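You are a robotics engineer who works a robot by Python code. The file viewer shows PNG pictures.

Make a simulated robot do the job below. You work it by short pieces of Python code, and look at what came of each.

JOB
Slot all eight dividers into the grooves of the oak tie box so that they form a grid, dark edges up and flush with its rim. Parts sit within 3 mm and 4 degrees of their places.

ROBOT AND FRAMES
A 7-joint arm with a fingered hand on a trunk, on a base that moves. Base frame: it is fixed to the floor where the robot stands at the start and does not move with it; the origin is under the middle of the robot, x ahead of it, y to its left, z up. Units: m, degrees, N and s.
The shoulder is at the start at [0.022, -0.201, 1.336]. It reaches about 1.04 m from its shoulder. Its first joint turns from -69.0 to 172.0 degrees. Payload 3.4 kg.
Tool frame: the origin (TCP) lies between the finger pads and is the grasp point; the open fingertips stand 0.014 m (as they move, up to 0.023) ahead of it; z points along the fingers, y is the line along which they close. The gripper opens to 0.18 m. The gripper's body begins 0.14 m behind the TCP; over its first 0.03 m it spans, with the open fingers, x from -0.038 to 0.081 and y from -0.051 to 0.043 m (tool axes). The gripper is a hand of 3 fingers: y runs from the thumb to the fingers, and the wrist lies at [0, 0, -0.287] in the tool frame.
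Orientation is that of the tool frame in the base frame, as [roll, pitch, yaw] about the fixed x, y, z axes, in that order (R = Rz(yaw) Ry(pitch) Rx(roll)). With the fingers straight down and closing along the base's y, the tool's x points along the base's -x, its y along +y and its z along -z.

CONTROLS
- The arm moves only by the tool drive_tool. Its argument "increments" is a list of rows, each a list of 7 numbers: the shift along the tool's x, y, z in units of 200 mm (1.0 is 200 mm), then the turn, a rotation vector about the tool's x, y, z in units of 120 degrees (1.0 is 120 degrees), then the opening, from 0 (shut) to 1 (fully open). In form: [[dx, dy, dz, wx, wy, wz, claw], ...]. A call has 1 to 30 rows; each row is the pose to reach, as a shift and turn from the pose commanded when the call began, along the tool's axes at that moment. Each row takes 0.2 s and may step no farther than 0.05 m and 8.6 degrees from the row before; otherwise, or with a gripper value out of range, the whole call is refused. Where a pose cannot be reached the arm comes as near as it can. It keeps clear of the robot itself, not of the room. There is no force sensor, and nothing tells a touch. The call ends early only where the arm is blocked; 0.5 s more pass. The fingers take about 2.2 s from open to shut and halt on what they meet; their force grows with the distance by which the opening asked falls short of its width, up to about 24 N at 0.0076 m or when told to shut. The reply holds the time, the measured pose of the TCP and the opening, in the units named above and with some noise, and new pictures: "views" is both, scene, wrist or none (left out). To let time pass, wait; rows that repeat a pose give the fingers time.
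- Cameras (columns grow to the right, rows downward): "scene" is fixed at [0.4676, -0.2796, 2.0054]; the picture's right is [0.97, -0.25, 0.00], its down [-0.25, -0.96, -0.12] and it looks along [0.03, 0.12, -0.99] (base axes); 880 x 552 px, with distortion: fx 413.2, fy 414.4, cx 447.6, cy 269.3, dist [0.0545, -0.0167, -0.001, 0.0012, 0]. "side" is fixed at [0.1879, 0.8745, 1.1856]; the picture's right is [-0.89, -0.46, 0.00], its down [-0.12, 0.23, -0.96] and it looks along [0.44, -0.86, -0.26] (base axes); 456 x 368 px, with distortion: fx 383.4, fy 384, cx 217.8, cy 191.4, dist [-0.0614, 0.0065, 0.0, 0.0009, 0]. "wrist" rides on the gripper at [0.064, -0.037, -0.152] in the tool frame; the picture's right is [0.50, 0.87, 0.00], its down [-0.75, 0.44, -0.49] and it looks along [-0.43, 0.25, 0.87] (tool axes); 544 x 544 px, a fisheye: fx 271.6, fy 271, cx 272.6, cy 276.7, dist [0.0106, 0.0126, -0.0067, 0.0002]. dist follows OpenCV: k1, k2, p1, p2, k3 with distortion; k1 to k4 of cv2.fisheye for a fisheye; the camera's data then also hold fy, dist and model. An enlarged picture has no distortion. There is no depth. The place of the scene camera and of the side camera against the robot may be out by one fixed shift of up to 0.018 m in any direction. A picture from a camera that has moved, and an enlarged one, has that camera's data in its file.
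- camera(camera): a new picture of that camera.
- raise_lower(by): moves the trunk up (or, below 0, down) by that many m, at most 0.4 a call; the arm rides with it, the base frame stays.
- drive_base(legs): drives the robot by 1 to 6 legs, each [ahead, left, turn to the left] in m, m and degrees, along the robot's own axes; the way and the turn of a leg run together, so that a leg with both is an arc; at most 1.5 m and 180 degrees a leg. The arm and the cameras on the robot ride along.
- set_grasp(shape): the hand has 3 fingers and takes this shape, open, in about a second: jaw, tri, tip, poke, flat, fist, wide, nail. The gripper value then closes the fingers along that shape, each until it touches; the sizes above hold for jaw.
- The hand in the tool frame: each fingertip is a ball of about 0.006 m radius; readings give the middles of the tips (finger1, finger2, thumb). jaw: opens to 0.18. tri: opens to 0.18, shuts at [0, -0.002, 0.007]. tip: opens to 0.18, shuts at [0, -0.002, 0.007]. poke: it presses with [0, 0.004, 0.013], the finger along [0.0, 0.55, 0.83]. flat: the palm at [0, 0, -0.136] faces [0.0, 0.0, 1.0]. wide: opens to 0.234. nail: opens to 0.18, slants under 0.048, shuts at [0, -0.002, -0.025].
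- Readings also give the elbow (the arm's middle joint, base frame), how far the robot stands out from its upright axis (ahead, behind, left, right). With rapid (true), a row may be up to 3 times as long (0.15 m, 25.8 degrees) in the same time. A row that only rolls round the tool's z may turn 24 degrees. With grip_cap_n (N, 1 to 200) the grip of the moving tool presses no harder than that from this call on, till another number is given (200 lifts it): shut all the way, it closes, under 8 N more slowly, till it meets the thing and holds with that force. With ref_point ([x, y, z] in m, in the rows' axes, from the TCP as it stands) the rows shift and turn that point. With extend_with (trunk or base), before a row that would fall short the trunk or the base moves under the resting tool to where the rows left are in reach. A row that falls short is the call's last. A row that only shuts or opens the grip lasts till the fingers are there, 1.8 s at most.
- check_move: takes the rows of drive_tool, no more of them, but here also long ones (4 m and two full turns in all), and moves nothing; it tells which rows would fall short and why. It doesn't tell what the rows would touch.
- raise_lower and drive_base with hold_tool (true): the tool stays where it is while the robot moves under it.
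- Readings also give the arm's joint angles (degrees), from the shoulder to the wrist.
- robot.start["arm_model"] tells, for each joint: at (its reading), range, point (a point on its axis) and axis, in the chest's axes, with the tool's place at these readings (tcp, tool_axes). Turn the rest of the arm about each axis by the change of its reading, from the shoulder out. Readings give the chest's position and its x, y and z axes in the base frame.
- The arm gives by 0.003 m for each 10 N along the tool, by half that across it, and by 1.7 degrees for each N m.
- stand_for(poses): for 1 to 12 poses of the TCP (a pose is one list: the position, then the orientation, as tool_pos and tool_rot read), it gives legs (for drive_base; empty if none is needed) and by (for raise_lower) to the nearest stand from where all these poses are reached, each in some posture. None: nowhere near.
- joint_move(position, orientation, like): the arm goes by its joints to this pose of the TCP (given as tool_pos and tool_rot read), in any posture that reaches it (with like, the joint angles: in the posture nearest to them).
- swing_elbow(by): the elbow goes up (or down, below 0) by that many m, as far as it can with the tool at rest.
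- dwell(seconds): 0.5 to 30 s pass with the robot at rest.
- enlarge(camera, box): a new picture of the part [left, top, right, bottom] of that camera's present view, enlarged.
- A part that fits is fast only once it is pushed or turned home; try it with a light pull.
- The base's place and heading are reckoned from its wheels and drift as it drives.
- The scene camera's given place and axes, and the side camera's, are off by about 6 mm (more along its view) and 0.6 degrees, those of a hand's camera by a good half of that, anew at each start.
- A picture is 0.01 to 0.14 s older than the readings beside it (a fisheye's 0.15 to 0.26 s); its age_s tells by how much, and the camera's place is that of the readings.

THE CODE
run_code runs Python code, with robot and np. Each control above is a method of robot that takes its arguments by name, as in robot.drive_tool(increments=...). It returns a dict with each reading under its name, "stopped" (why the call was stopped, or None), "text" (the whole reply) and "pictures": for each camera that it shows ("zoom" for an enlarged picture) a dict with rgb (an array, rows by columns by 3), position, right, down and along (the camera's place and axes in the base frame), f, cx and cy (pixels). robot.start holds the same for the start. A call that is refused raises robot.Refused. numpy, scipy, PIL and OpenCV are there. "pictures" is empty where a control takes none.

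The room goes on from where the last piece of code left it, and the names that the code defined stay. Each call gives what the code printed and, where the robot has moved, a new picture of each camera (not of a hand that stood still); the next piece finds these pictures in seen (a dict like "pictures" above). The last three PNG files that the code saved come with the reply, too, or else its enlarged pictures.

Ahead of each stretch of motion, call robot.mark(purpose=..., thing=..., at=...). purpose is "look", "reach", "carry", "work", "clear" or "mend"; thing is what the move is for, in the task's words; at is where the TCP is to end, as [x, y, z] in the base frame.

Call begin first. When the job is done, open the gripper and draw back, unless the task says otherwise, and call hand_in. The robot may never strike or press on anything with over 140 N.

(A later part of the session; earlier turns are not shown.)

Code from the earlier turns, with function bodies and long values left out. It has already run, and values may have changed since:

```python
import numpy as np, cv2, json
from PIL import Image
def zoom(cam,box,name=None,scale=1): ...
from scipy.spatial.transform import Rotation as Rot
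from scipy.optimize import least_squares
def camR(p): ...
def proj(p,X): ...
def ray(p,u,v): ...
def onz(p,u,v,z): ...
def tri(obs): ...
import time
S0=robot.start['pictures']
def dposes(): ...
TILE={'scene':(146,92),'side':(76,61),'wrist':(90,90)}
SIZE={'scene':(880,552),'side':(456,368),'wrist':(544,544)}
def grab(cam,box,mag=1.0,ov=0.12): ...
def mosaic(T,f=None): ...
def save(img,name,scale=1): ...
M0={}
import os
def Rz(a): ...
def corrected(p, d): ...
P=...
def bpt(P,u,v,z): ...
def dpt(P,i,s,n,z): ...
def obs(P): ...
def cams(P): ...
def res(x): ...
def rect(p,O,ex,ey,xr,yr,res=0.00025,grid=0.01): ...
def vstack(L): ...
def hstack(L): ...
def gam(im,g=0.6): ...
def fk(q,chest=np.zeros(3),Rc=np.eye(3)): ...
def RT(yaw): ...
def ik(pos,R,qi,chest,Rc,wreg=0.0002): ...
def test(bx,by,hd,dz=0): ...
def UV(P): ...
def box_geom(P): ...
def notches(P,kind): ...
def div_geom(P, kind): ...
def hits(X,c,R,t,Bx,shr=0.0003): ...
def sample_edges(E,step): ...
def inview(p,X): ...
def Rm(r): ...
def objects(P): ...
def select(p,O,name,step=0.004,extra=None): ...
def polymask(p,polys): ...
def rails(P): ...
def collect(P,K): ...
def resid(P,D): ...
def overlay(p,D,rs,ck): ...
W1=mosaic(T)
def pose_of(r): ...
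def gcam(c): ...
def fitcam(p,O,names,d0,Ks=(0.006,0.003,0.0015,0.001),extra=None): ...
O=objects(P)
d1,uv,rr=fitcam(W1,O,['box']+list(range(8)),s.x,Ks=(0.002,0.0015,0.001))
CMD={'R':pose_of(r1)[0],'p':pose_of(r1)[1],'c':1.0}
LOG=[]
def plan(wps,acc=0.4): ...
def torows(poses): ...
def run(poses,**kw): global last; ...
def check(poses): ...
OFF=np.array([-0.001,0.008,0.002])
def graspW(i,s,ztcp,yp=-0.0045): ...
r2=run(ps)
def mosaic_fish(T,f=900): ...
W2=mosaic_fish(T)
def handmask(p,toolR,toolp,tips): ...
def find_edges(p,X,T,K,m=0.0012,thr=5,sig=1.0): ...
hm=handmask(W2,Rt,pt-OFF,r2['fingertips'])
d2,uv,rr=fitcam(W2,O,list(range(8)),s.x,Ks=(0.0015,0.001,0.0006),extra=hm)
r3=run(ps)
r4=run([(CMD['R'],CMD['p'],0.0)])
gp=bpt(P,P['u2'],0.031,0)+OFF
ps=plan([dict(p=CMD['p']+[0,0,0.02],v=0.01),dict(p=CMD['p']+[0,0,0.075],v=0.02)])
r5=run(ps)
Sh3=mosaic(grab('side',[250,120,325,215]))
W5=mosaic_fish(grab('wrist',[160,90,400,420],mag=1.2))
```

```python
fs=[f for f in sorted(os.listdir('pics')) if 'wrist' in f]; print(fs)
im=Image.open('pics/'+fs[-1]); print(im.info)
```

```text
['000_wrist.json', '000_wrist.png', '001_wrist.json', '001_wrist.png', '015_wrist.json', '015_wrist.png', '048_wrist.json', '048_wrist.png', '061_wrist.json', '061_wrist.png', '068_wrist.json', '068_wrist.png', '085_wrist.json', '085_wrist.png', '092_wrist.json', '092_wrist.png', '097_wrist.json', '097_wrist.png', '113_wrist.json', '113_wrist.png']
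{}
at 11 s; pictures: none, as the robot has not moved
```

```python
def loadpic(n):
    j=json.load(open(f'pics/{n}.json')); p={k:(np.array(v) if isinstance(v,list) else v) for k,v in j.items()}
    p['rgb']=np.array(Image.open(f'pics/{n}.png').convert('RGB')); return p
def up(p,s=3):
    q=dict(p); q['rgb']=cv2.resize(p['rgb'],None,fx=s,fy=s,interpolation=cv2.INTER_CUBIC)
    q['f']=p['f']*s; q['fy']=p.get('fy',p['f'])*s; q['cx']=p['cx']*s+(s-1)/2; q['cy']=p['cy']*s+(s-1)/2; q['mask']=np.ones(q['rgb'].shape[:2],bool); q['sig']=s*0.7
    return q
def tealmask(p,grow=6):
    im=cv2.GaussianBlur(p['rgb'],(0,0),1.5).astype(np.float32)+4; r,g,b=im[...,0],im[...,1],im[...,2]
    m=((g>1.25*r)&(b>0.9*g)&(b<1.25*g)).astype(np.uint8); m=cv2.morphologyEx(m,cv2.MORPH_OPEN,np.ones((5,5),np.uint8))
    return cv2.dilate(m,cv2.getStructuringElement(cv2.MORPH_ELLIPSE,(2*grow+1,2*grow+1)))>0
def moved(o,x): return (o[0]@Rm(x[:3]),o[1]+o[0]@x[3:6],o[2])
def fitall(views,O,free,Ks=(0.003,0.002,0.0012,0.0007),step=0.003,verbose=True):
    """views: dict(p,d,free,names,extra,[sd]); free: {name:prior sd(6)}. Updates views' d; returns the new O"""
    O0=dict(O); fv=[v for v in views if v['free']]; fo=list(free)
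    x=np.r_[np.concatenate([v['d'] for v in fv]) if fv else [],np.zeros(6*len(fo))]; x0=x.copy()
    sd=np.concatenate([v.get('sd',[2,2,2,.02,.02,.02]) for v in fv]+[free[k] for k in fo])
    def state(x):
        ds=[];i=0
        for v in views:
            if v['free']: ds.append(x[i:i+6]); i+=6
            else: ds.append(v['d'])
        O=dict(O0)
        for k in fo: O[k]=moved(O0[k],x[i:i+6]); i+=6
        return [corrected(v['p'],d) for v,d in zip(views,ds)],O,ds
    for K in Ks:
        C,O,_=state(x); D=[]
        for j,(v,q) in enumerate(zip(views,C)):
            for nm in v['names']:
                if nm not in fo and not v['free']: continue
                I,Lm,X,T=select(q,O,nm,step=step,extra=v.get('extra'))
                if len(I)==0: continue
                uv,nr,ok,b=find_edges(q,X,T,K,sig=q.get('sig',1.0),thr=5/q.get('sig',1.0))
                if ok.any(): D.append((j,nm,((X-O[nm][1])@O[nm][0])[ok],uv[ok],nr[ok],(np.linalg.norm(X-q['position'],axis=1)/q['f'])[ok]))
        def rs(x):
            C,O,_=state(x)
            return [((proj(C[j],xl@O[nm][0].T+O[nm][1])-uv)*nr).sum(1)*w for j,nm,xl,uv,nr,w in D]
        sc=max(0.00015,K*0.2)
        s=least_squares(lambda x:np.r_[np.concatenate(rs(x))/sc,(x-x0)/sd],x,loss='cauchy',x_scale=np.tile([1,1,1,.005,.005,.005],len(x)//6),max_nfev=25); x=s.x
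    C,O,ds=state(x); R_=rs(x)
    for j,(v,d) in enumerate(zip(views,ds)):
        v['d']=np.array(d); v['q']=C[j]; v['pts']=[(dd[3],r) for dd,r in zip(D,R_) if dd[0]==j]
        if verbose: print(' view',j,'d',np.round(d,4),[(dd[1],len(r),round(float(np.median(np.abs(r)))*1000,2)) for dd,r in zip(D,R_) if dd[0]==j and (dd[1] in fo or dd[1]=='box' or verbose>1)])
    return O
def show(v,O=None,wire=()):
    im=v['p']['rgb'].copy()
    for nm in wire:
        I,Lm,X,T=select(v['q'],O,nm,step=0.001)
        for a in proj(v['q'],X): cv2.circle(im,(int(round(a[0])),int(round(a[1]))),0,(255,255,0),-1)
    for uv,r in v['pts']:
        for a,e in zip(uv,r): cv2.circle(im,(int(round(a[0])),int(round(a[1]))),1,(0,255,0) if abs(e)<0.0003 else (255,0,0),-1)
    return im
SD=[5,5,5,.01,.01,.01]
def relpose(o,ref):
    return np.round(ref[0].T@(o[1]-ref[1])*1000,2),np.round(Rot.from_matrix(ref[0].T@o[0]).as_rotvec(degrees=True),2)
for n,rr_ in[('061',r2),('085',r3),('092',r4),('097',r5)]:
    p=up(loadpic(n+'_wrist')); p['mask']&=~tealmask(p,8); Rt,pt=pose_of(rr_)
    v=dict(p=p,d=d2.copy(),free=True,names=list(range(8)),extra=handmask(p,Rt,pt+[0.003,-0.0054,-0.0014],rr_['fingertips']))
    O2=fitall([v],O,{1:SD},Ks=(0.003,0.002,0.0015,0.001,0.001))
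    print(n,'cam given',p['position'],'in tool',Rt.T@(p['position']-pt),'cam fit',v['q']['position'],'divider',relpose(O2[1],O[1]))
```

```text
view 0 d [-0.352  -1.1744 -0.3154 -0.0016 -0.002  -0.0062] [(1, 93, 0.62)]
061 cam given [ 0.4134 -0.3215  1.3068] in tool [-0.0602 -0.1113 -0.3906] cam fit [ 0.4118 -0.3235  1.3006] divider (array([-4.53,  3.95, 14.87]), array([  2.  , -11.88,   3.41]))
 view 0 d [-0.0912 -0.2339  0.2649  0.0045 -0.0052 -0.0002] [(1, 110, 0.07)]
085 cam given [ 0.4537 -0.1821  1.0666] in tool [ 0.0679 -0.0408 -0.1884] cam fit [ 0.4582 -0.1873  1.0664] divider (array([-0.07, -0.35, -0.04]), array([ 0.52,  0.34, -0.02]))
 view 0 d [-0.0476 -0.1393  0.3067  0.0021 -0.003   0.0022] [(1, 99, 0.06)]
092 cam given [ 0.4577 -0.1855  1.0301] in tool [ 0.0637 -0.0377 -0.1521] cam fit [ 0.4598 -0.1885  1.0323] divider (array([-0.26, -0.62, -0.75]), array([ 0.54, -0.02,  0.02]))
 view 0 d [-0.1812 -0.2012  0.2473  0.0018 -0.0031  0.0007] [(1, 121, 0.07)]
097 cam given [ 0.4576 -0.1856  1.03  ] in tool [ 0.064  -0.0355 -0.0765] cam fit [ 0.4594 -0.1887  1.0307] divider (array([-0.73, -0.66, -0.34]), array([ 0.33, -0.37, -0.01]))
at 11 s; pictures: none, as the robot has not moved
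```

```python
Rt,pt=pose_of(r5)
W5['mask']&=~tealmask(W5,8)
v5=dict(p=W5,d=d2.copy(),free=True,names=list(range(8)),extra=handmask(W5,Rt,pt+[0.003,-0.0054,-0.0014],r5['fingertips']))
Ms=mosaic(grab('side',[190,160,315,230]))
vs=dict(p=Ms,d=gcam('si'),free=False,names=list(range(8)))
O2=fitall([v5,vs],O,{i:SD for i in range(5)})
print('cam given',W5['position'],'fit',v5['q']['position'])
for i in range(5): print(i,relpose(O2[i],O[i]))
# tip positions seen from the side in the closed-grip picture
for n in sorted(os.listdir('pics'))[-70:]:
    if n.endswith('png') and 'zoom' not in n: print(n,end=' ')
save(show(vs),'a',1.5)
```

```text
view 0 d [ 0.0077  0.0113  0.349   0.002  -0.0029  0.0007] [(0, 106, 0.04), (1, 84, 0.04), (2, 209, 0.04), (3, 90, 0.02), (4, 111, 0.05)]
 view 1 d [-0.2289  0.4436 -0.3    -0.0049 -0.0034 -0.0069] [(0, 49, 0.12), (1, 48, 0.16), (2, 75, 0.17), (3, 54, 0.1), (4, 47, 0.06)]
cam given [ 0.4566 -0.1863  1.1048] fit [ 0.4586 -0.1892  1.1055]
0 (array([ 4.17, -0.07,  1.13]), array([ 0.06, -0.06,  0.04]))
1 (array([ 3.14, -0.14, -0.09]), array([ 0.36,  0.11, -0.04]))
2 (array([-0.4 , -0.21,  0.05]), array([ 1.04,  0.06, -0.03]))
3 (array([-0.32, -0.24,  0.14]), array([ 1.45,  0.09, -0.06]))
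4 (array([-0.3 ,  0.05, -0.37]), array([-0.65, -0.06, -0.  ]))
092_scene.png 092_side.png 092_wrist.png 097_scene.png 097_side.png 097_wrist.png 113_scene.png 113_side.png 113_wrist.png
at 11 s; pictures: a.png
```

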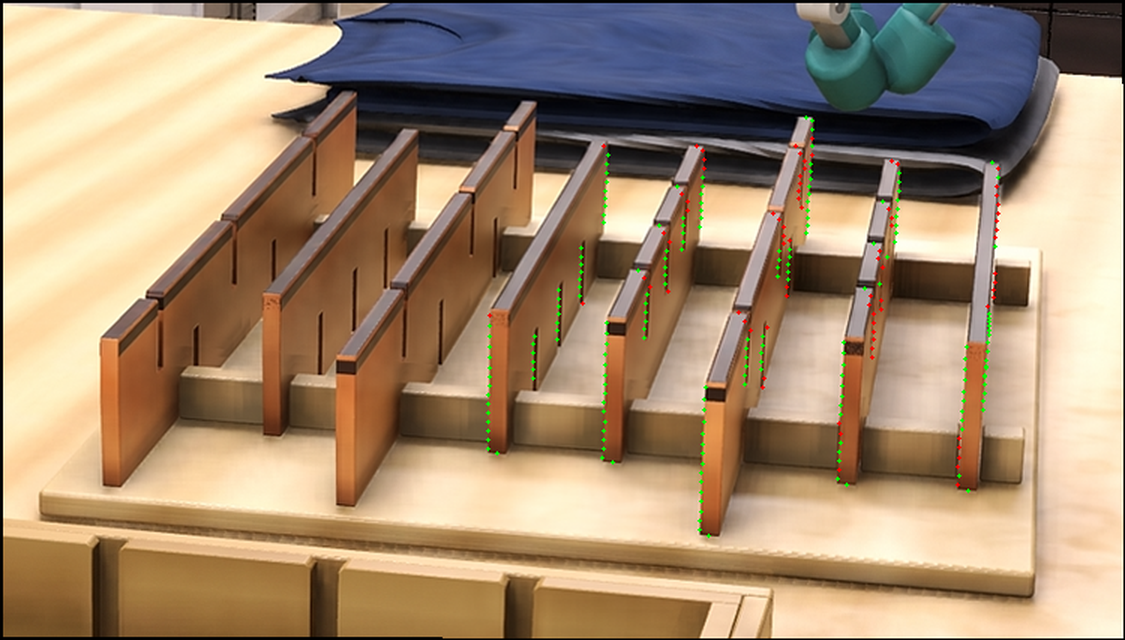

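```python
def sample_edges(E,step):
    I=[];Lm=[]
    for k,(a,b) in enumerate(E):
        l=np.linalg.norm(b-a)
        if l<0.004: continue
        if l<0.008: I+=[k]*4; Lm+=[0.3,0.43,0.57,0.7]; continue
        n=max(1,int(l/(step if l>0.035 else step/2))); I+=[k]*n; Lm+=list((0.0012+(l-0.0024)*(np.arange(n)+0.5)/n)/l)
    return np.array(I),np.array(Lm)
for i in range(8): P[f'l{i}']=0.; P[f'a{i}']=104.0
P.update(t=0.006,h=0.05,nw=0.0072)
O=objects(P); O['rails']=rails(P)
v2=dict(p=W2,d=d2.copy(),free=True,names=list(range(8)),extra=hm); W2['mask']&=~tealmask(W2,8)
v1=dict(p=W1,d=d1.copy(),free=True,names=list(range(8))); W1['mask']&=~tealmask(W1,8)
v0=dict(p=M0['wrist'],d=gcam('wr'),free=True,names=list(range(8)))
vsc=dict(p=M0['scene_rack'],d=gcam('sc'),free=False,names=list(range(8)))
vsi=dict(p=M0['side'],d=gcam('si'),free=False,names=list(range(8)))
O=fitall([v2,v1,v0,vsc,vsi],O,{i:[0.15,0.02,0.1,.001,.001,.0002] for i in range(8)},Ks=(0.001,0.0007),step=0.005,verbose=False)
On=objects(P)
for i in range(8): print(i,relpose(O[i],On[i]))
v5['d']=np.array([0,0,0.3,0.002,-0.003,0.0007])
O2=fitall([v5,vs],O,{1:[2,0.1,1,.005,.002,.0002]},Ks=(0.004,0.003,0.002,0.001,0.0007))
print(relpose(O2[1],O[1])); O=O2
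save(show(v5),'a')
```

```text
0 (array([0.04, 0.06, 0.22]), array([ 0.2 ,  0.01, -0.01]))
1 (array([-0.02, -0.09, -0.16]), array([-0.01, -0.  , -0.01]))
2 (array([-0.17,  0.04,  0.15]), array([-0.03,  0.03, -0.02]))
3 (array([-0.08, -0.02,  0.05]), array([-0.02, -0.  , -0.  ]))
4 (array([0.02, 0.11, 0.15]), array([-0.08, -0.  , -0.01]))
5 (array([-0.01,  0.12,  0.21]), array([-0.09,  0.  , -0.01]))
6 (array([-0.  ,  0.17,  0.22]), array([-0.15, -0.01, -0.01]))
7 (array([ 0.09, -0.02, -0.1 ]), array([0.2 , 0.04, 0.01]))
 view 0 d [-0.0454 -0.006   0.3452  0.0018 -0.0025  0.0006] [(1, 98, 0.06)]
 view 1 d [-0.2289  0.4436 -0.3    -0.0049 -0.0034 -0.0069] [(1, 109, 0.16)]
(array([3.53, 0.12, 0.12]), array([-0.1 ,  0.01, -0.  ]))
at 11 s; pictures: a.png
```

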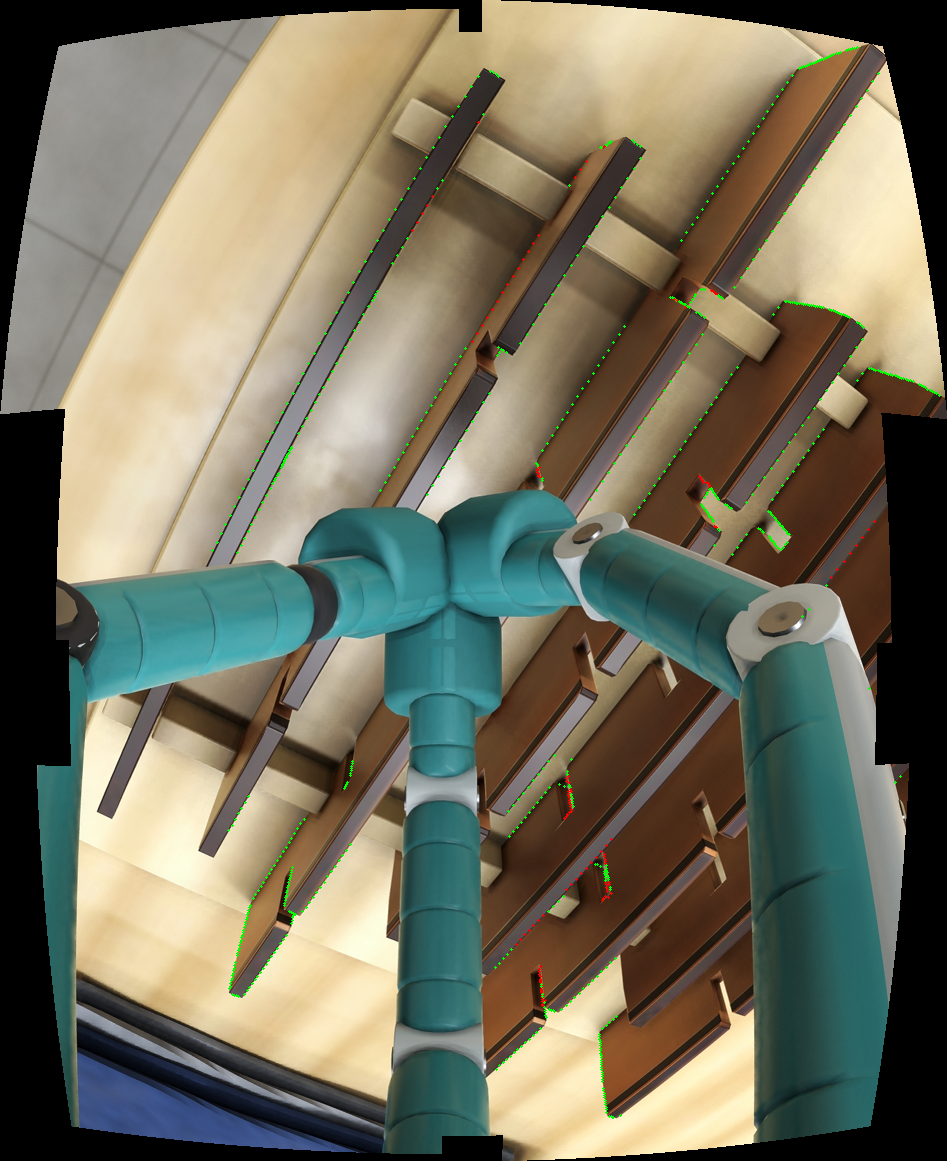

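```python
zw=zoom('wrist',[226,215,316,305]); zs=zoom('side',[255,135,331,196])
qw=corrected(zw,v5['d']); qs=corrected(zs,gcam('si'))
CAMT=np.array([0.064,-0.037,-0.152])
RC=pose_of(r4)[0].T@camR(loadpic('097_wrist')).T; print(RC.T)
def toolW(q,e=np.zeros(3)):
    R=camR(q).T@RC.T; return R,q['position']-R@(CAMT+e)
Rw,pw=toolW(qw); print(pw,Rot.from_matrix(Rw).as_euler('xyz',degrees=True))
ims=[]
for q in(qw,qs):
    im=cv2.resize(q['rgb'],None,fx=2,fy=2,interpolation=cv2.INTER_CUBIC)
    for tp in r5['fingertips']:
        X=pw+Rw@np.array(tp); u=proj(q,X)[0]*2+0.5; cv2.circle(im,(int(u[0]),int(u[1])),int(2*0.006*q['f']/((X-q['position'])@q['along'])),(255,0,0),1); cv2.circle(im,(int(u[0]),int(u[1])),2,(255,0,0),-1)
    ims.append(im)
save(ims[0],'a');save(ims[1],'b')
```

```text
[[ 0.4981  0.8671 -0.0015]
 [-0.7545  0.4325 -0.4937]
 [-0.4274  0.247   0.8696]]
[ 0.5101 -0.2418  0.9535] [-179.9579    0.1035  104.4277]
at 11 s; pictures: a.png, b.png
```

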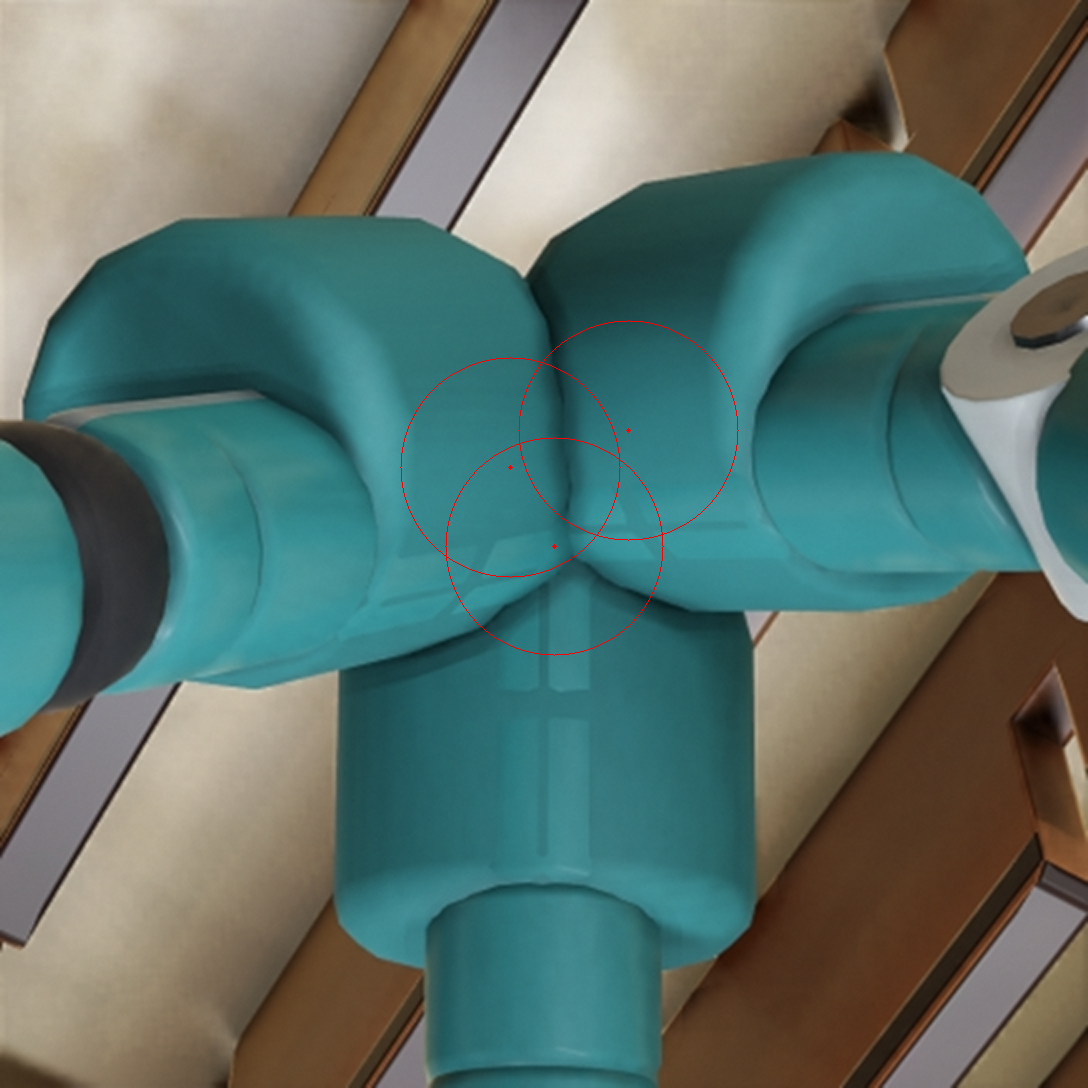

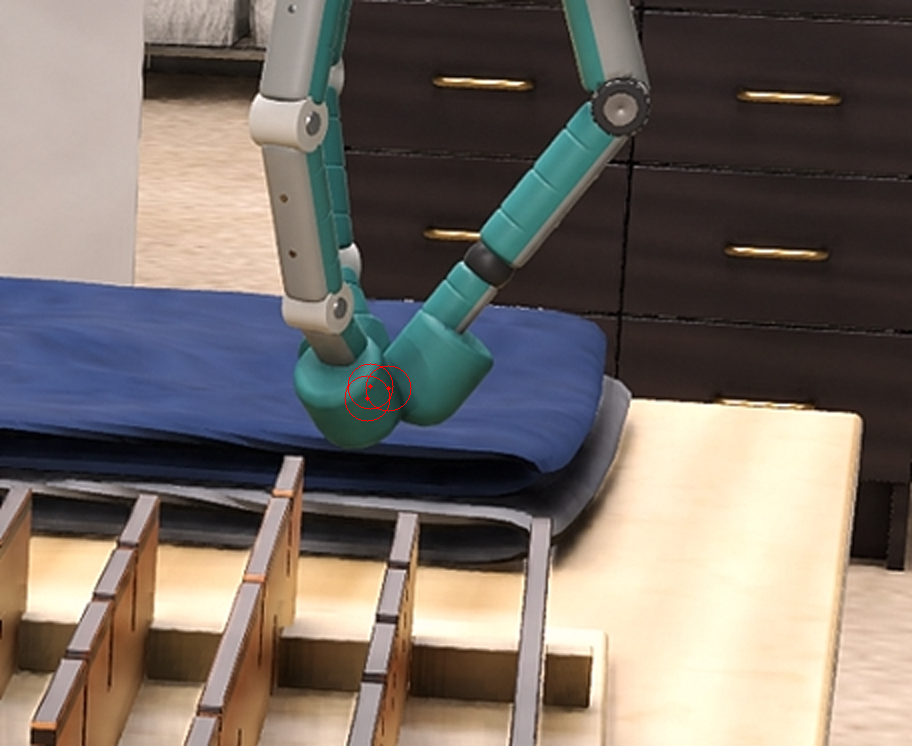

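```python
names=sorted(n[:-4] for n in os.listdir('pics') if n.endswith('png'))
print([n for n in names if '085'<=n<'100'])
out=[]
for wn,rr_,lo,hi in[('092',r3,'086','092'),('097',r4,'093','097')]:
    p=up(loadpic(wn+'_wrist')); p['mask']&=~tealmask(p,8); Rt,pt=pose_of(rr_)
    zs_=[loadpic(n) for n in names if lo<=n<hi and 'zoom' in n]
    zw=[z for z in zs_ if z['position'][2]<1.1][-1]; zw['mask']=~tealmask(zw,8)
    sd_=mosaic([z for z in zs_ if abs(z['position'][1]-0.8745)<1e-3][-2:]); sd_['mask']&=~tealmask(sd_,4)
    v=dict(p=p,d=np.array([0,0,0.3,0.002,-0.003,0.0007]),free=True,names=list(range(8)),extra=handmask(p,Rt,pt+[0.001,-0.003,0],rr_['fingertips']))
    Ob=dict(O); Ob[1]=On[1]
    O2=fitall([v,dict(p=sd_,d=gcam('si'),free=False,names=[1])],Ob,{1:[2,1,1,.001,.002,.002]},Ks=(0.002,0.0015,0.001,0.001))
    Rw,pw=toolW(v['q']); print(wn,pw,'divider in tool',relpose((O2[1][0]@Rm([180,0,0]),O2[1][1]),(Rw,pw)),'moved',relpose(O2[1],On[1]))
    row=[]
    for q,s_ in((corrected(zw,v['d']),1.5),(corrected(sd_,gcam('si')),4)):
        im=cv2.resize(q['rgb'],None,fx=s_,fy=s_,interpolation=cv2.INTER_CUBIC)
        for tp in rr_['fingertips']:
            X=pw+Rw@np.array(tp); u=proj(q,X)[0]*s_+(s_-1)/2; cv2.circle(im,(int(u[0]),int(u[1])),int(s_*0.006*q['f']/((X-q['position'])@q['along'])),(255,0,0),1); cv2.circle(im,(int(u[0]),int(u[1])),2,(255,0,0),-1)
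        sx=(pw-O2[1][1])@O2[1][0][:,0]
        c=np.array([[sx,a,b] for a,b in[(-.003,0),(.003,0),(.003,-.05),(-.003,-.05)]])@O2[1][0].T+O2[1][1]
        cv2.polylines(im,[(proj(q,c)*s_+(s_-1)/2).astype(np.int32)],True,(255,255,0),1)
        u=(proj(q,pw)[0]*s_).astype(int); row.append(im[max(0,u[1]-260):u[1]+260,max(0,u[0]-340):u[0]+340])
    out.append(hstack(row))
save(vstack(out),'a')
```

```text
['085_wrist', '086_zoom', '087_zoom', '089_zoom', '090_zoom', '091_zoom', '092_scene', '092_side', '092_wrist', '094_zoom', '095_zoom', '096_zoom', '097_scene', '097_side', '097_wrist', '099_zoom']
 view 0 d [-0.1051  0.0506  0.2564  0.0022 -0.0029  0.0031] [(1, 172, 0.07)]
 view 1 d [-0.2289  0.4436 -0.3    -0.0049 -0.0034 -0.0069] [(1, 99, 0.11)]
092 [ 0.5116 -0.2414  0.8813] divider in tool (array([-33.39,  -6.67,   1.83]), array([0.22, 0.06, 0.48])) moved (array([-0.23, -0.18, -0.13]), array([ 0.3 ,  0.03, -0.02]))
 view 0 d [-0.1337 -0.0085  0.2561  0.0022 -0.0033  0.0015] [(1, 154, 0.07)]
 view 1 d [-0.2289  0.4436 -0.3    -0.0049 -0.0034 -0.0069] [(1, 77, 0.36)]
097 [ 0.5116 -0.242   0.8797] divider in tool (array([-33.37,  -6.2 ,  -0.34]), array([0.07, 0.37, 0.42])) moved (array([-0.79, -0.51,  0.42]), array([ 0.09, -0.24,  0.03]))
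at 11 s; pictures: a.png
```

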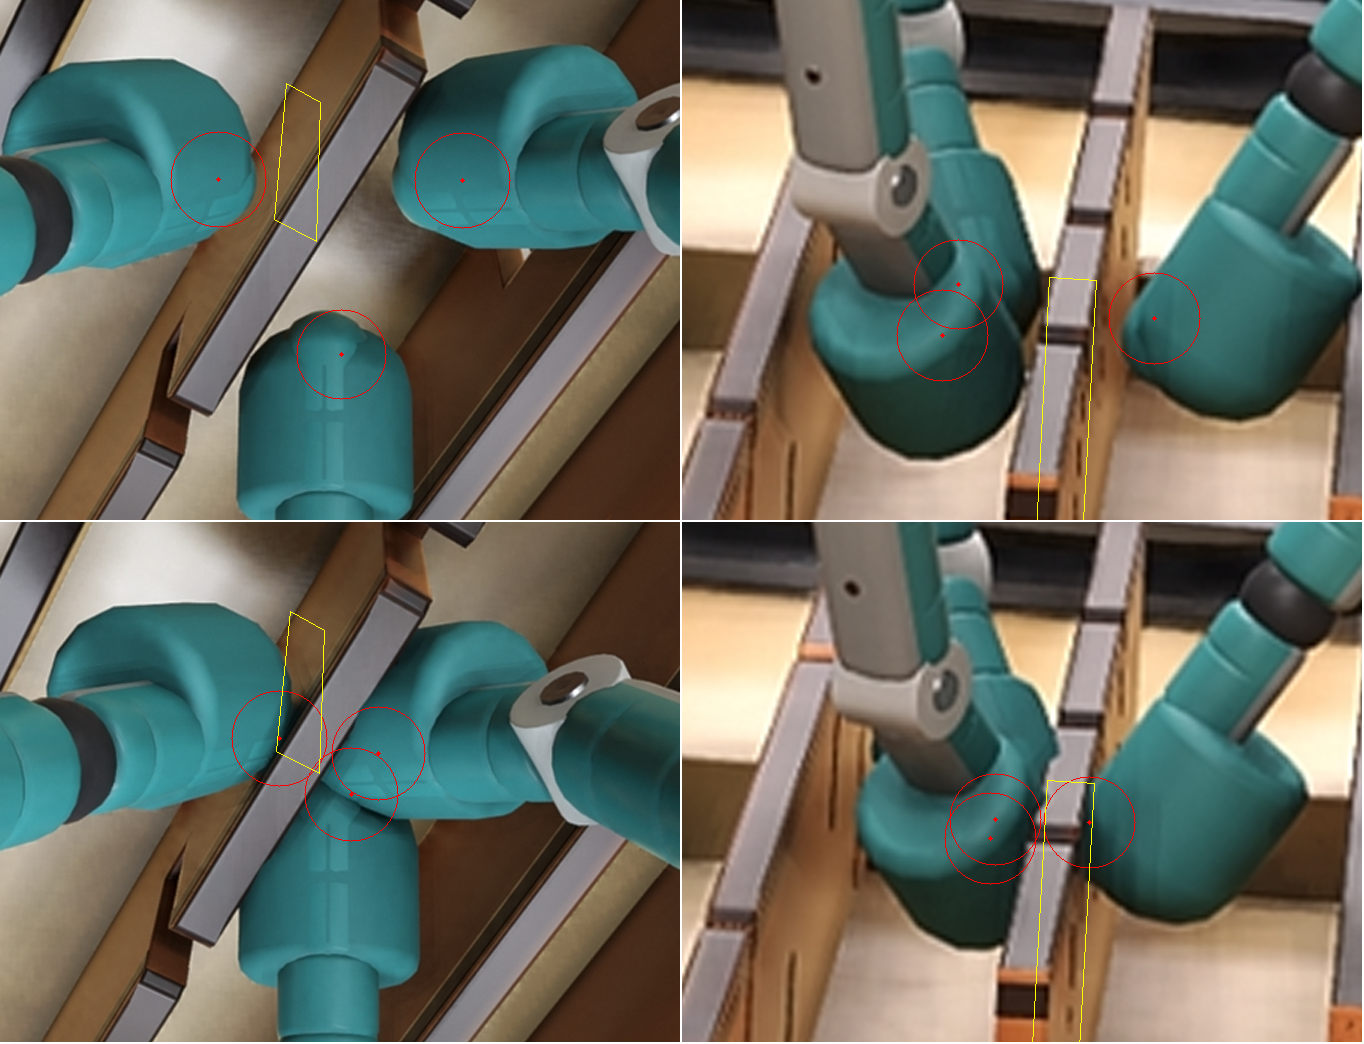

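```python
OFFD=np.array([0.0013,-0.0039,0.003])  # fit-frame TCP = commanded + OFFD (after a descent)
YOFF=0.35                              # fit-frame yaw = commanded + YOFF
def graspC(i,s,depth=0.013,yp=-0.0062):
    Rd,td,_=O[i]; x=Rd[:,0]*(-1 if i==7 else 1); yaw=np.degrees(np.arctan2(x[1],x[0])); R=RT(yaw)
    pW=td+R[:,0]*s-R[:,1]*yp+[0,0,0.0098-depth]
    return RT(yaw-YOFF),pW-OFFD
R,p=graspC(1,0.016); print(p)
robot.mark(purpose='mend',thing='first short divider with top notches',at=[float(x) for x in p])
ps=plan([dict(p=p+[0,0,0.035],R=R,c=0.112,v=0.025,blend=0.012),dict(p=p,v=0.01)])
r6=run(ps)
Sh3=mosaic(grab('side',[250,150,325,211])); save(Sh3['rgb'],'a',2)
zoom('wrist',[200,180,350,330],'b',1.6)
```

```text
[ 0.5132 -0.2509  0.8734]
t 13.2 rows 7 stopped None pos [0.5109, -0.2505, 0.8755] rot [-179.9, -0.1, 103.6] gap 0.0211 
  meas-cmd mm [-2.3  0.4  2.1] deg [ 0.07  0.12 -0.04] q [40.6, 90.3, -67.5, 112.5, 78.8, -65.0, 21.4] 
  tips [[0.0138, 0.0076, 0.0068], [-0.0135, 0.0091, 0.0068], [-0.0002, -0.0162, 0.0067]]
at 13 s; pictures: scene, wrist, side, a.png, b.png
```

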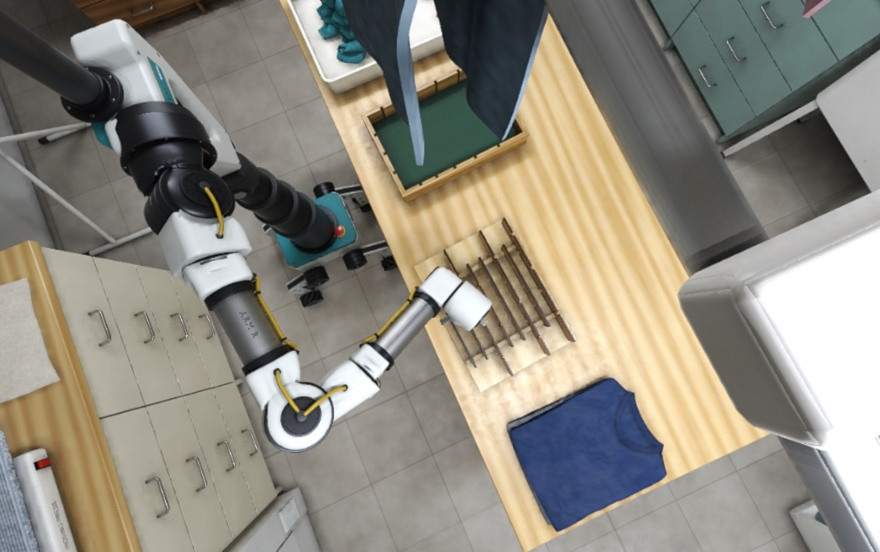

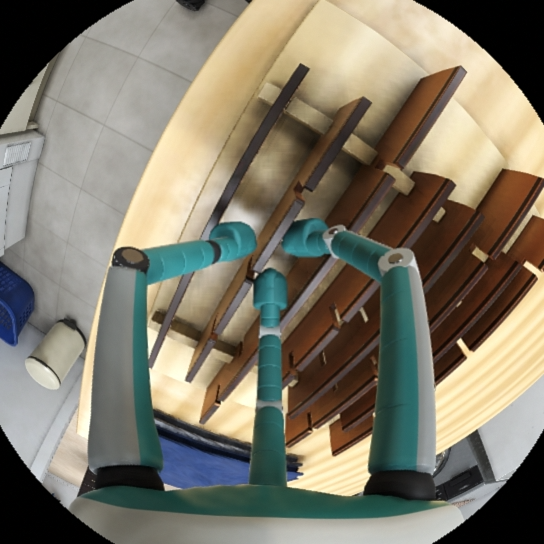

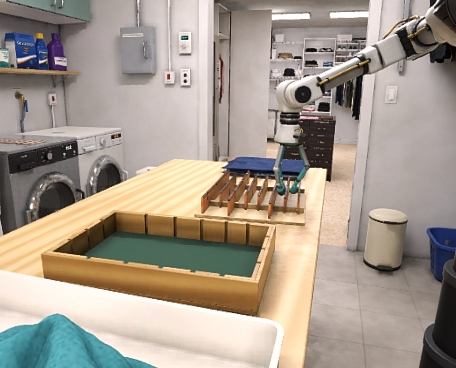

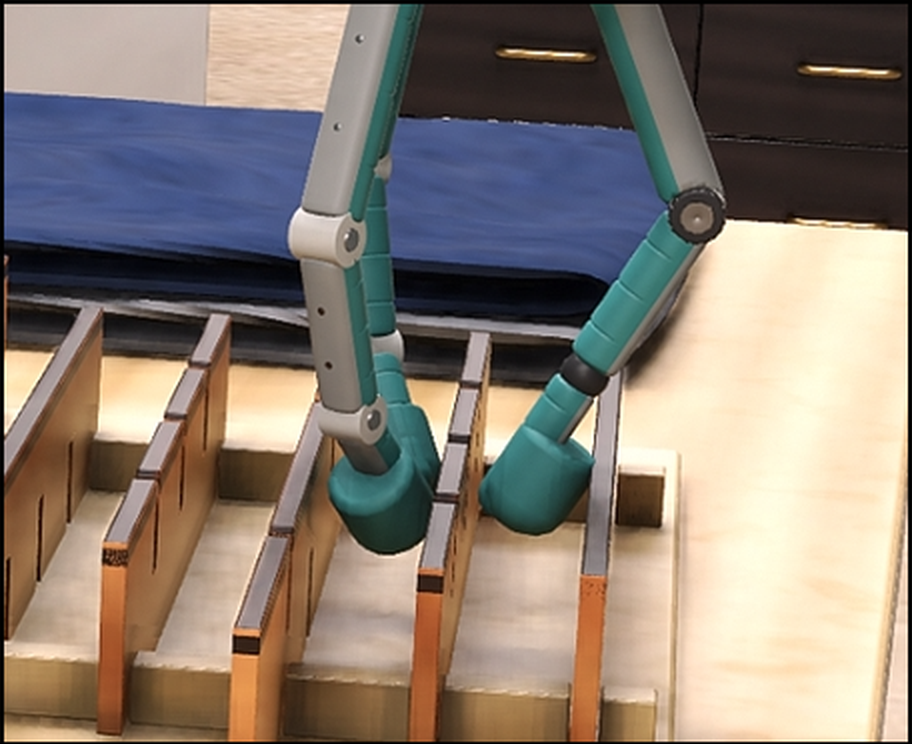

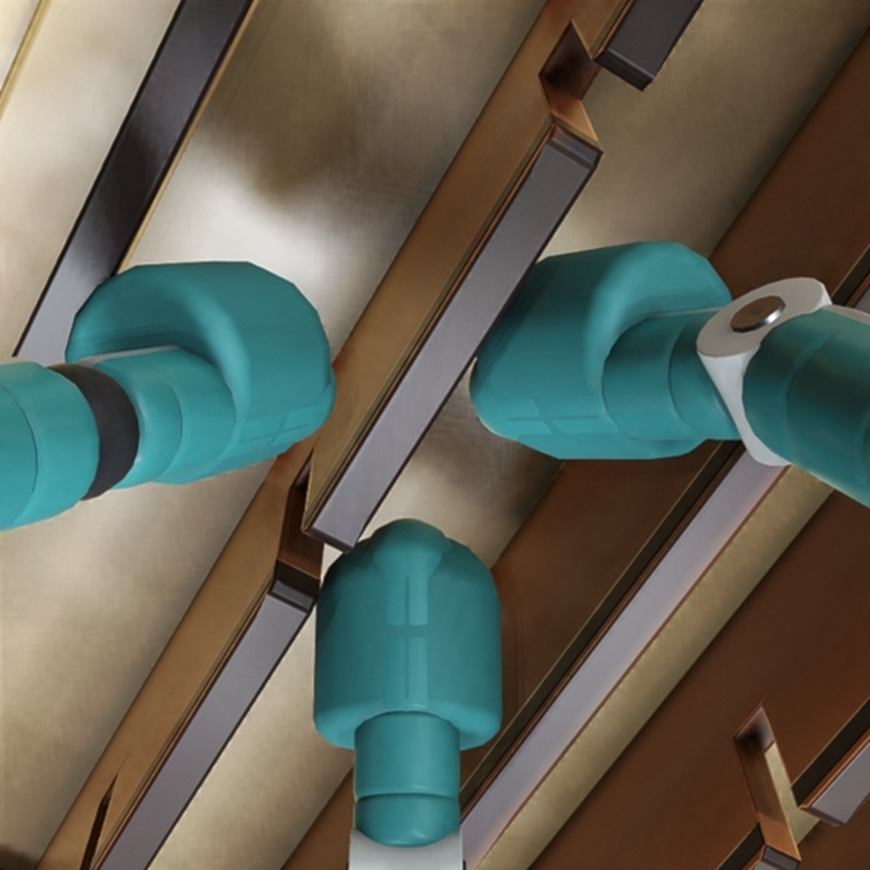

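```python
def cover(cam,full,X,mag=1.0,margin=8):
    w,h=TILE[cam]; w=int(w*mag); h=int(h*mag); W,H=SIZE[cam]
    ok=((X-full['position'])@full['along'])>0.02; uv=proj(full,X[ok])
    m=(uv[:,0]>2)&(uv[:,0]<W-2)&(uv[:,1]>2)&(uv[:,1]<H-2)
    if cam=='wrist': m&=(np.hypot(uv[:,0]-272,uv[:,1]-276)<285)&(uv[:,1]<490)
    uv=uv[m]; T=[]; uv=np.clip(uv,margin+1,[W-margin-1,H-margin-1])
    gx,gy=np.meshgrid(np.r_[np.arange(0,W-w,6),W-w],np.r_[np.arange(0,H-h,6),H-h]); gx=gx.ravel(); gy=gy.ravel()
    ins=(uv[None,:,0]>=gx[:,None]+margin)&(uv[None,:,0]<=gx[:,None]+w-margin)&(uv[None,:,1]>=gy[:,None]+margin)&(uv[None,:,1]<=gy[:,None]+h-margin)
    left=np.ones(len(uv),bool)
    while left.any() and len(T)<30:
        k=np.nonzero(left)[0][np.argmin(uv[left,1])]; c=(ins[:,left].sum(1))*ins[:,k]; j=c.argmax()
        if c[j]==0: left[k]=False; continue
        left&=~ins[j]; T.append(robot.enlarge(camera=cam,box=[int(gx[j]),int(gy[j]),int(gx[j]+w),int(gy[j]+h)])['pictures']['zoom'])
    return T
def objpts(o,step=0.01):
    E=o[2][0]; I,Lm=sample_edges(E,step); return (E[I,0]+Lm[:,None]*(E[I,1]-E[I,0]))@o[0].T+o[1]
DW=np.array([-0.05,0,0.3,0.002,-0.003,0.001])
def wristview(O,cov,names,d=None,mag=1.2,r=None):
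    r=r or last; d=DW.copy() if d is None else d
    full=robot.camera(camera='wrist')['pictures']['wrist']; q=corrected(full,d)
    p=mosaic_fish(cover('wrist',q,np.vstack([objpts(O[k]) for k in cov]),mag=mag))
    Rw,pw=toolW(q)
    return dict(p=p,d=d,free=True,names=names,extra=handmask(p,Rw,pw+Rw@[0,-0.0015,0.002],r['fingertips']),sd=[0.5,0.5,0.5,.004,.004,.004])
def fixview(cam,O,cov,names,toolpose=None,r=None):
    r=r or last; d=gcam('si' if cam=='side' else 'sc'); q=corrected(S0[cam],d)
    p=mosaic(cover(cam,q,np.vstack([objpts(O[k]) for k in cov]),margin=4))
    v=dict(p=p,d=d,free=False,names=names)
    if toolpose is not None: v['extra']=handmask(p,toolpose[0],toolpose[1]+toolpose[0]@[0,-0.0015,0.002],r['fingertips'])
    return v
def intool(o,q,flip=False):
    return relpose((o[0]@(Rz(180) if flip else np.eye(3))@Rm([180,0,0]),o[1]),toolW(q))
t0=time.time()
v6=wristview(O,[0,1,2],list(range(8))); v6['p']['mask']&=~tealmask(v6['p'],8)
O2=fitall([v6],O,{1:[1,0.1,0.3,.001,.001,.0002]},Ks=(0.003,0.002,0.001,0.0007))
print(time.time()-t0,'in tool',intool(O2[1],v6['q']),'moved',relpose(O2[1],O[1]),'TCP-CMD',toolW(v6['q'])[1]-CMD['p'])
save(show(v6),'a',0.8)
```

```text
view 0 d [-0.2378  0.0637  0.6788  0.0024 -0.0026  0.0048] [(1, 194, 0.04)]
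27.269508838653564 in tool (array([-17.45,  -5.21,  -0.87]), array([-0.12, -0.09,  0.44])) moved (array([-0.  , -0.14,  0.23]), array([ 0.21,  0.07, -0.04])) TCP-CMD [-0.     -0.0027  0.0056]
at 13 s; pictures: a.png
```

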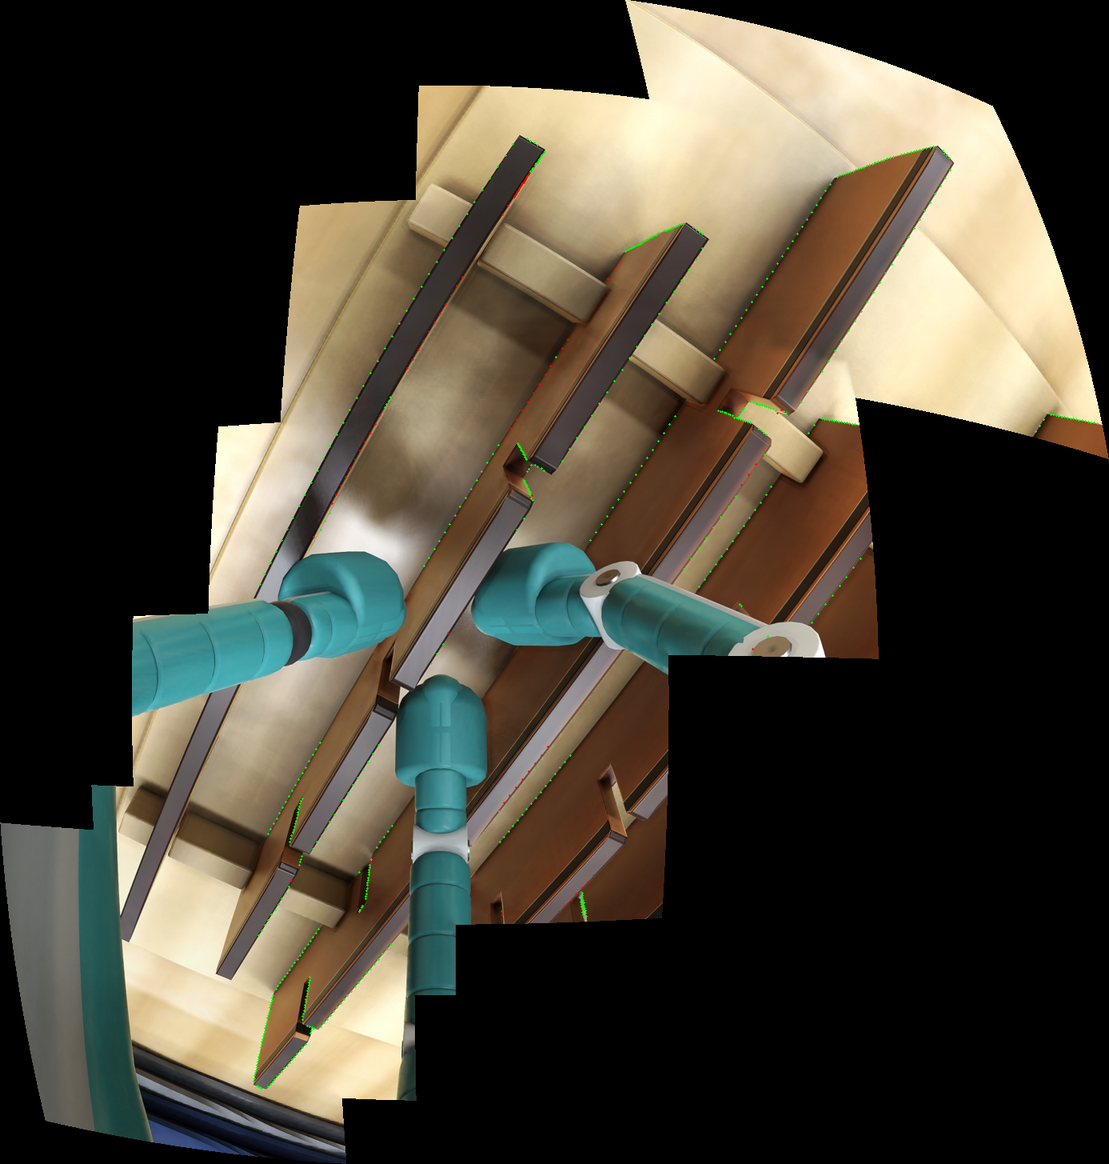

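```python
r7=run([(CMD['R'],CMD['p'],0.006/0.18)])
v7=wristview(O,[0,1,2],list(range(8)),d=v6['d'].copy()); v7['p']['mask']&=~tealmask(v7['p'],8)
vs7=fixview('side',O,[1],[1],toolW(v7.get('q',v6['q']))); 
O2=fitall([v7,vs7],O,{1:[2,1,0.5,.001,.001,.002]},Ks=(0.003,0.002,0.001,0.0007))
print('in tool',intool(O2[1],v7['q']),'moved',relpose(O2[1],O[1]),'TCP-CMD',toolW(v7['q'])[1]-CMD['p'],v7['p']['position'],v6['p']['position'])
Sh3=mosaic(grab('side',[250,150,325,211])); save(Sh3['rgb'],'a',2)
zoom('wrist',[200,180,350,330],'b',1.6)
```

```text
t 14.4 rows 1 stopped None pos [0.5108, -0.2504, 0.8755] rot [-179.9, -0.1, 103.6] gap 0.011 
  meas-cmd mm [-2.4  0.5  2.1] deg [ 0.07  0.12 -0.04] q [40.6, 90.3, -67.5, 112.5, 78.8, -65.0, 21.4] 
  tips [[0.0054, 0.0043, 0.0056], [-0.0025, 0.004, 0.0046], [0.0002, -0.0089, 0.0049]]
 view 0 d [-0.1542  0.066   0.2634  0.0029 -0.0028  0.0021] [(1, 182, 0.04)]
 view 1 d [-0.2289  0.4436 -0.3    -0.0049 -0.0034 -0.0069] [(1, 56, 0.09)]
in tool (array([-17.35,  -4.23,  -4.66]), array([0.54, 0.15, 0.03])) moved (array([-0.11, -1.  ,  1.25]), array([ 0.82, -0.25, -0.06])) TCP-CMD [ 0.0001 -0.0029  0.0028] [ 0.4595 -0.198   1.0263] [ 0.4596 -0.1981  1.0263]
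at 14 s; pictures: scene, wrist, side, a.png, b.png
```

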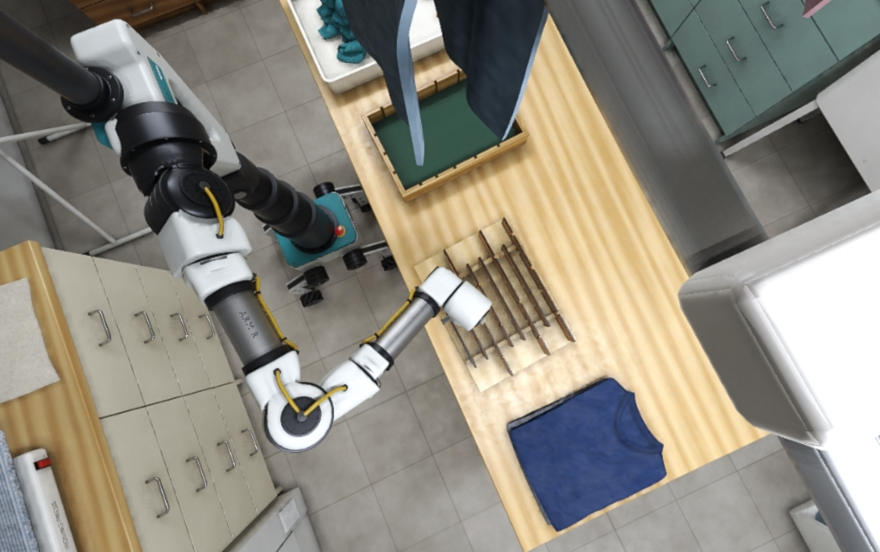

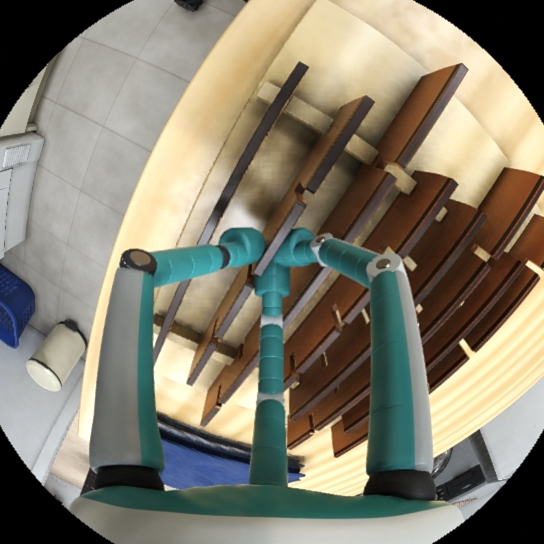

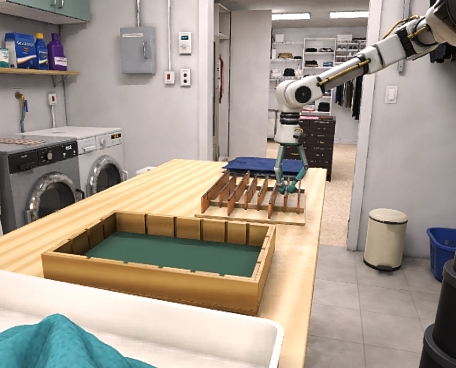

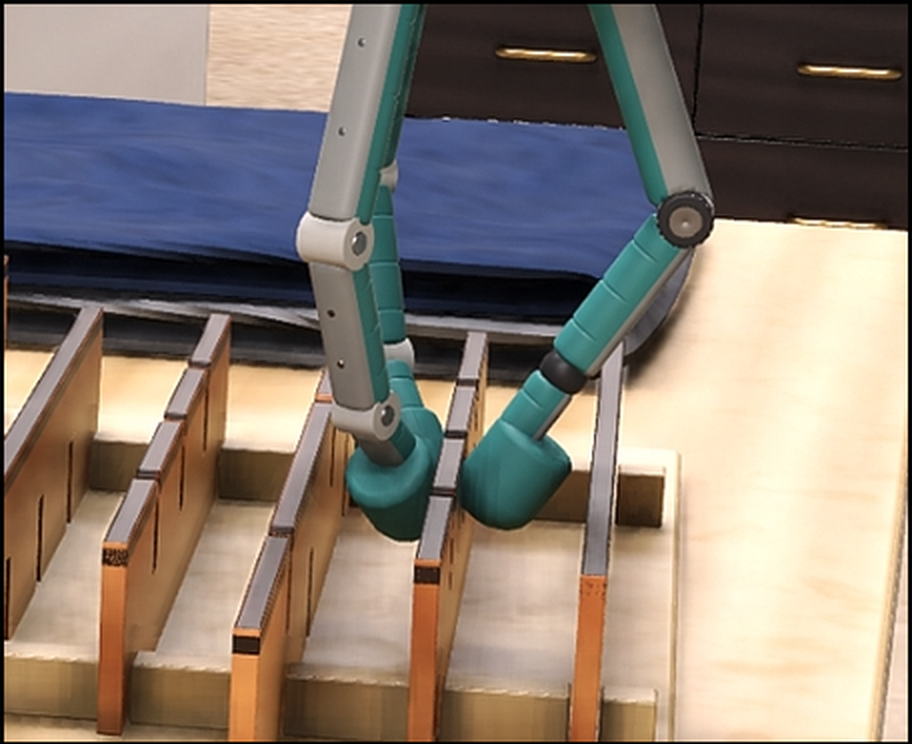

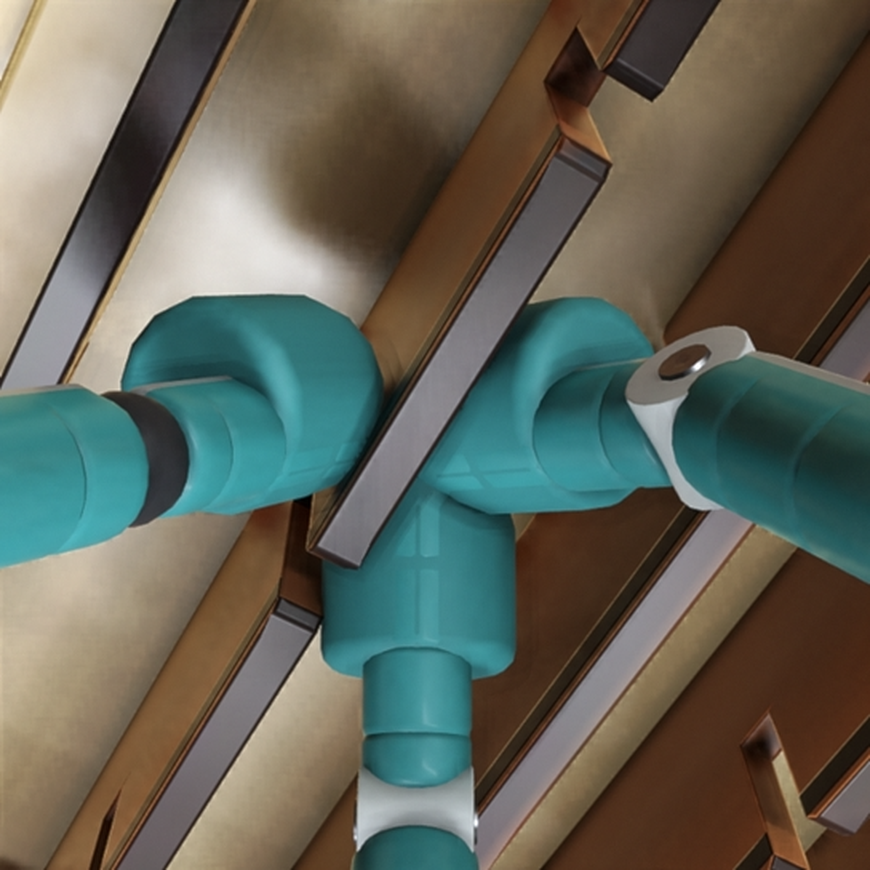

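```python
robot.mark(purpose='carry',thing='first short divider with top notches',at=[float(x) for x in gp])
def settle(ps,n=1): return ps+[ps[-1]]*n
p0=CMD['p'].copy()
r8=run(settle([(CMD['R'],p0+[0,0,z],CMD['c']) for z in(0.003,0.007,0.010)]))
Sh3=mosaic(grab('side',[250,150,325,211])); save(Sh3['rgb'],'a',2)
zoom('wrist',[200,180,350,330],'b',1.6)
```

```text
t 15.5 rows 4 stopped None pos [0.5124, -0.2502, 0.8854] rot [-179.9, -0.1, 103.6] gap 0.011 
  meas-cmd mm [-0.8  0.7  2. ] deg [ 0.07  0.12 -0.04] q [41.1, 90.9, -66.8, 113.2, 79.5, -65.9, 21.3] 
  tips [[0.0054, 0.0043, 0.0056], [-0.0025, 0.004, 0.0046], [0.0002, -0.0089, 0.0049]]
at 15 s; pictures: scene, wrist, side, a.png, b.png
```

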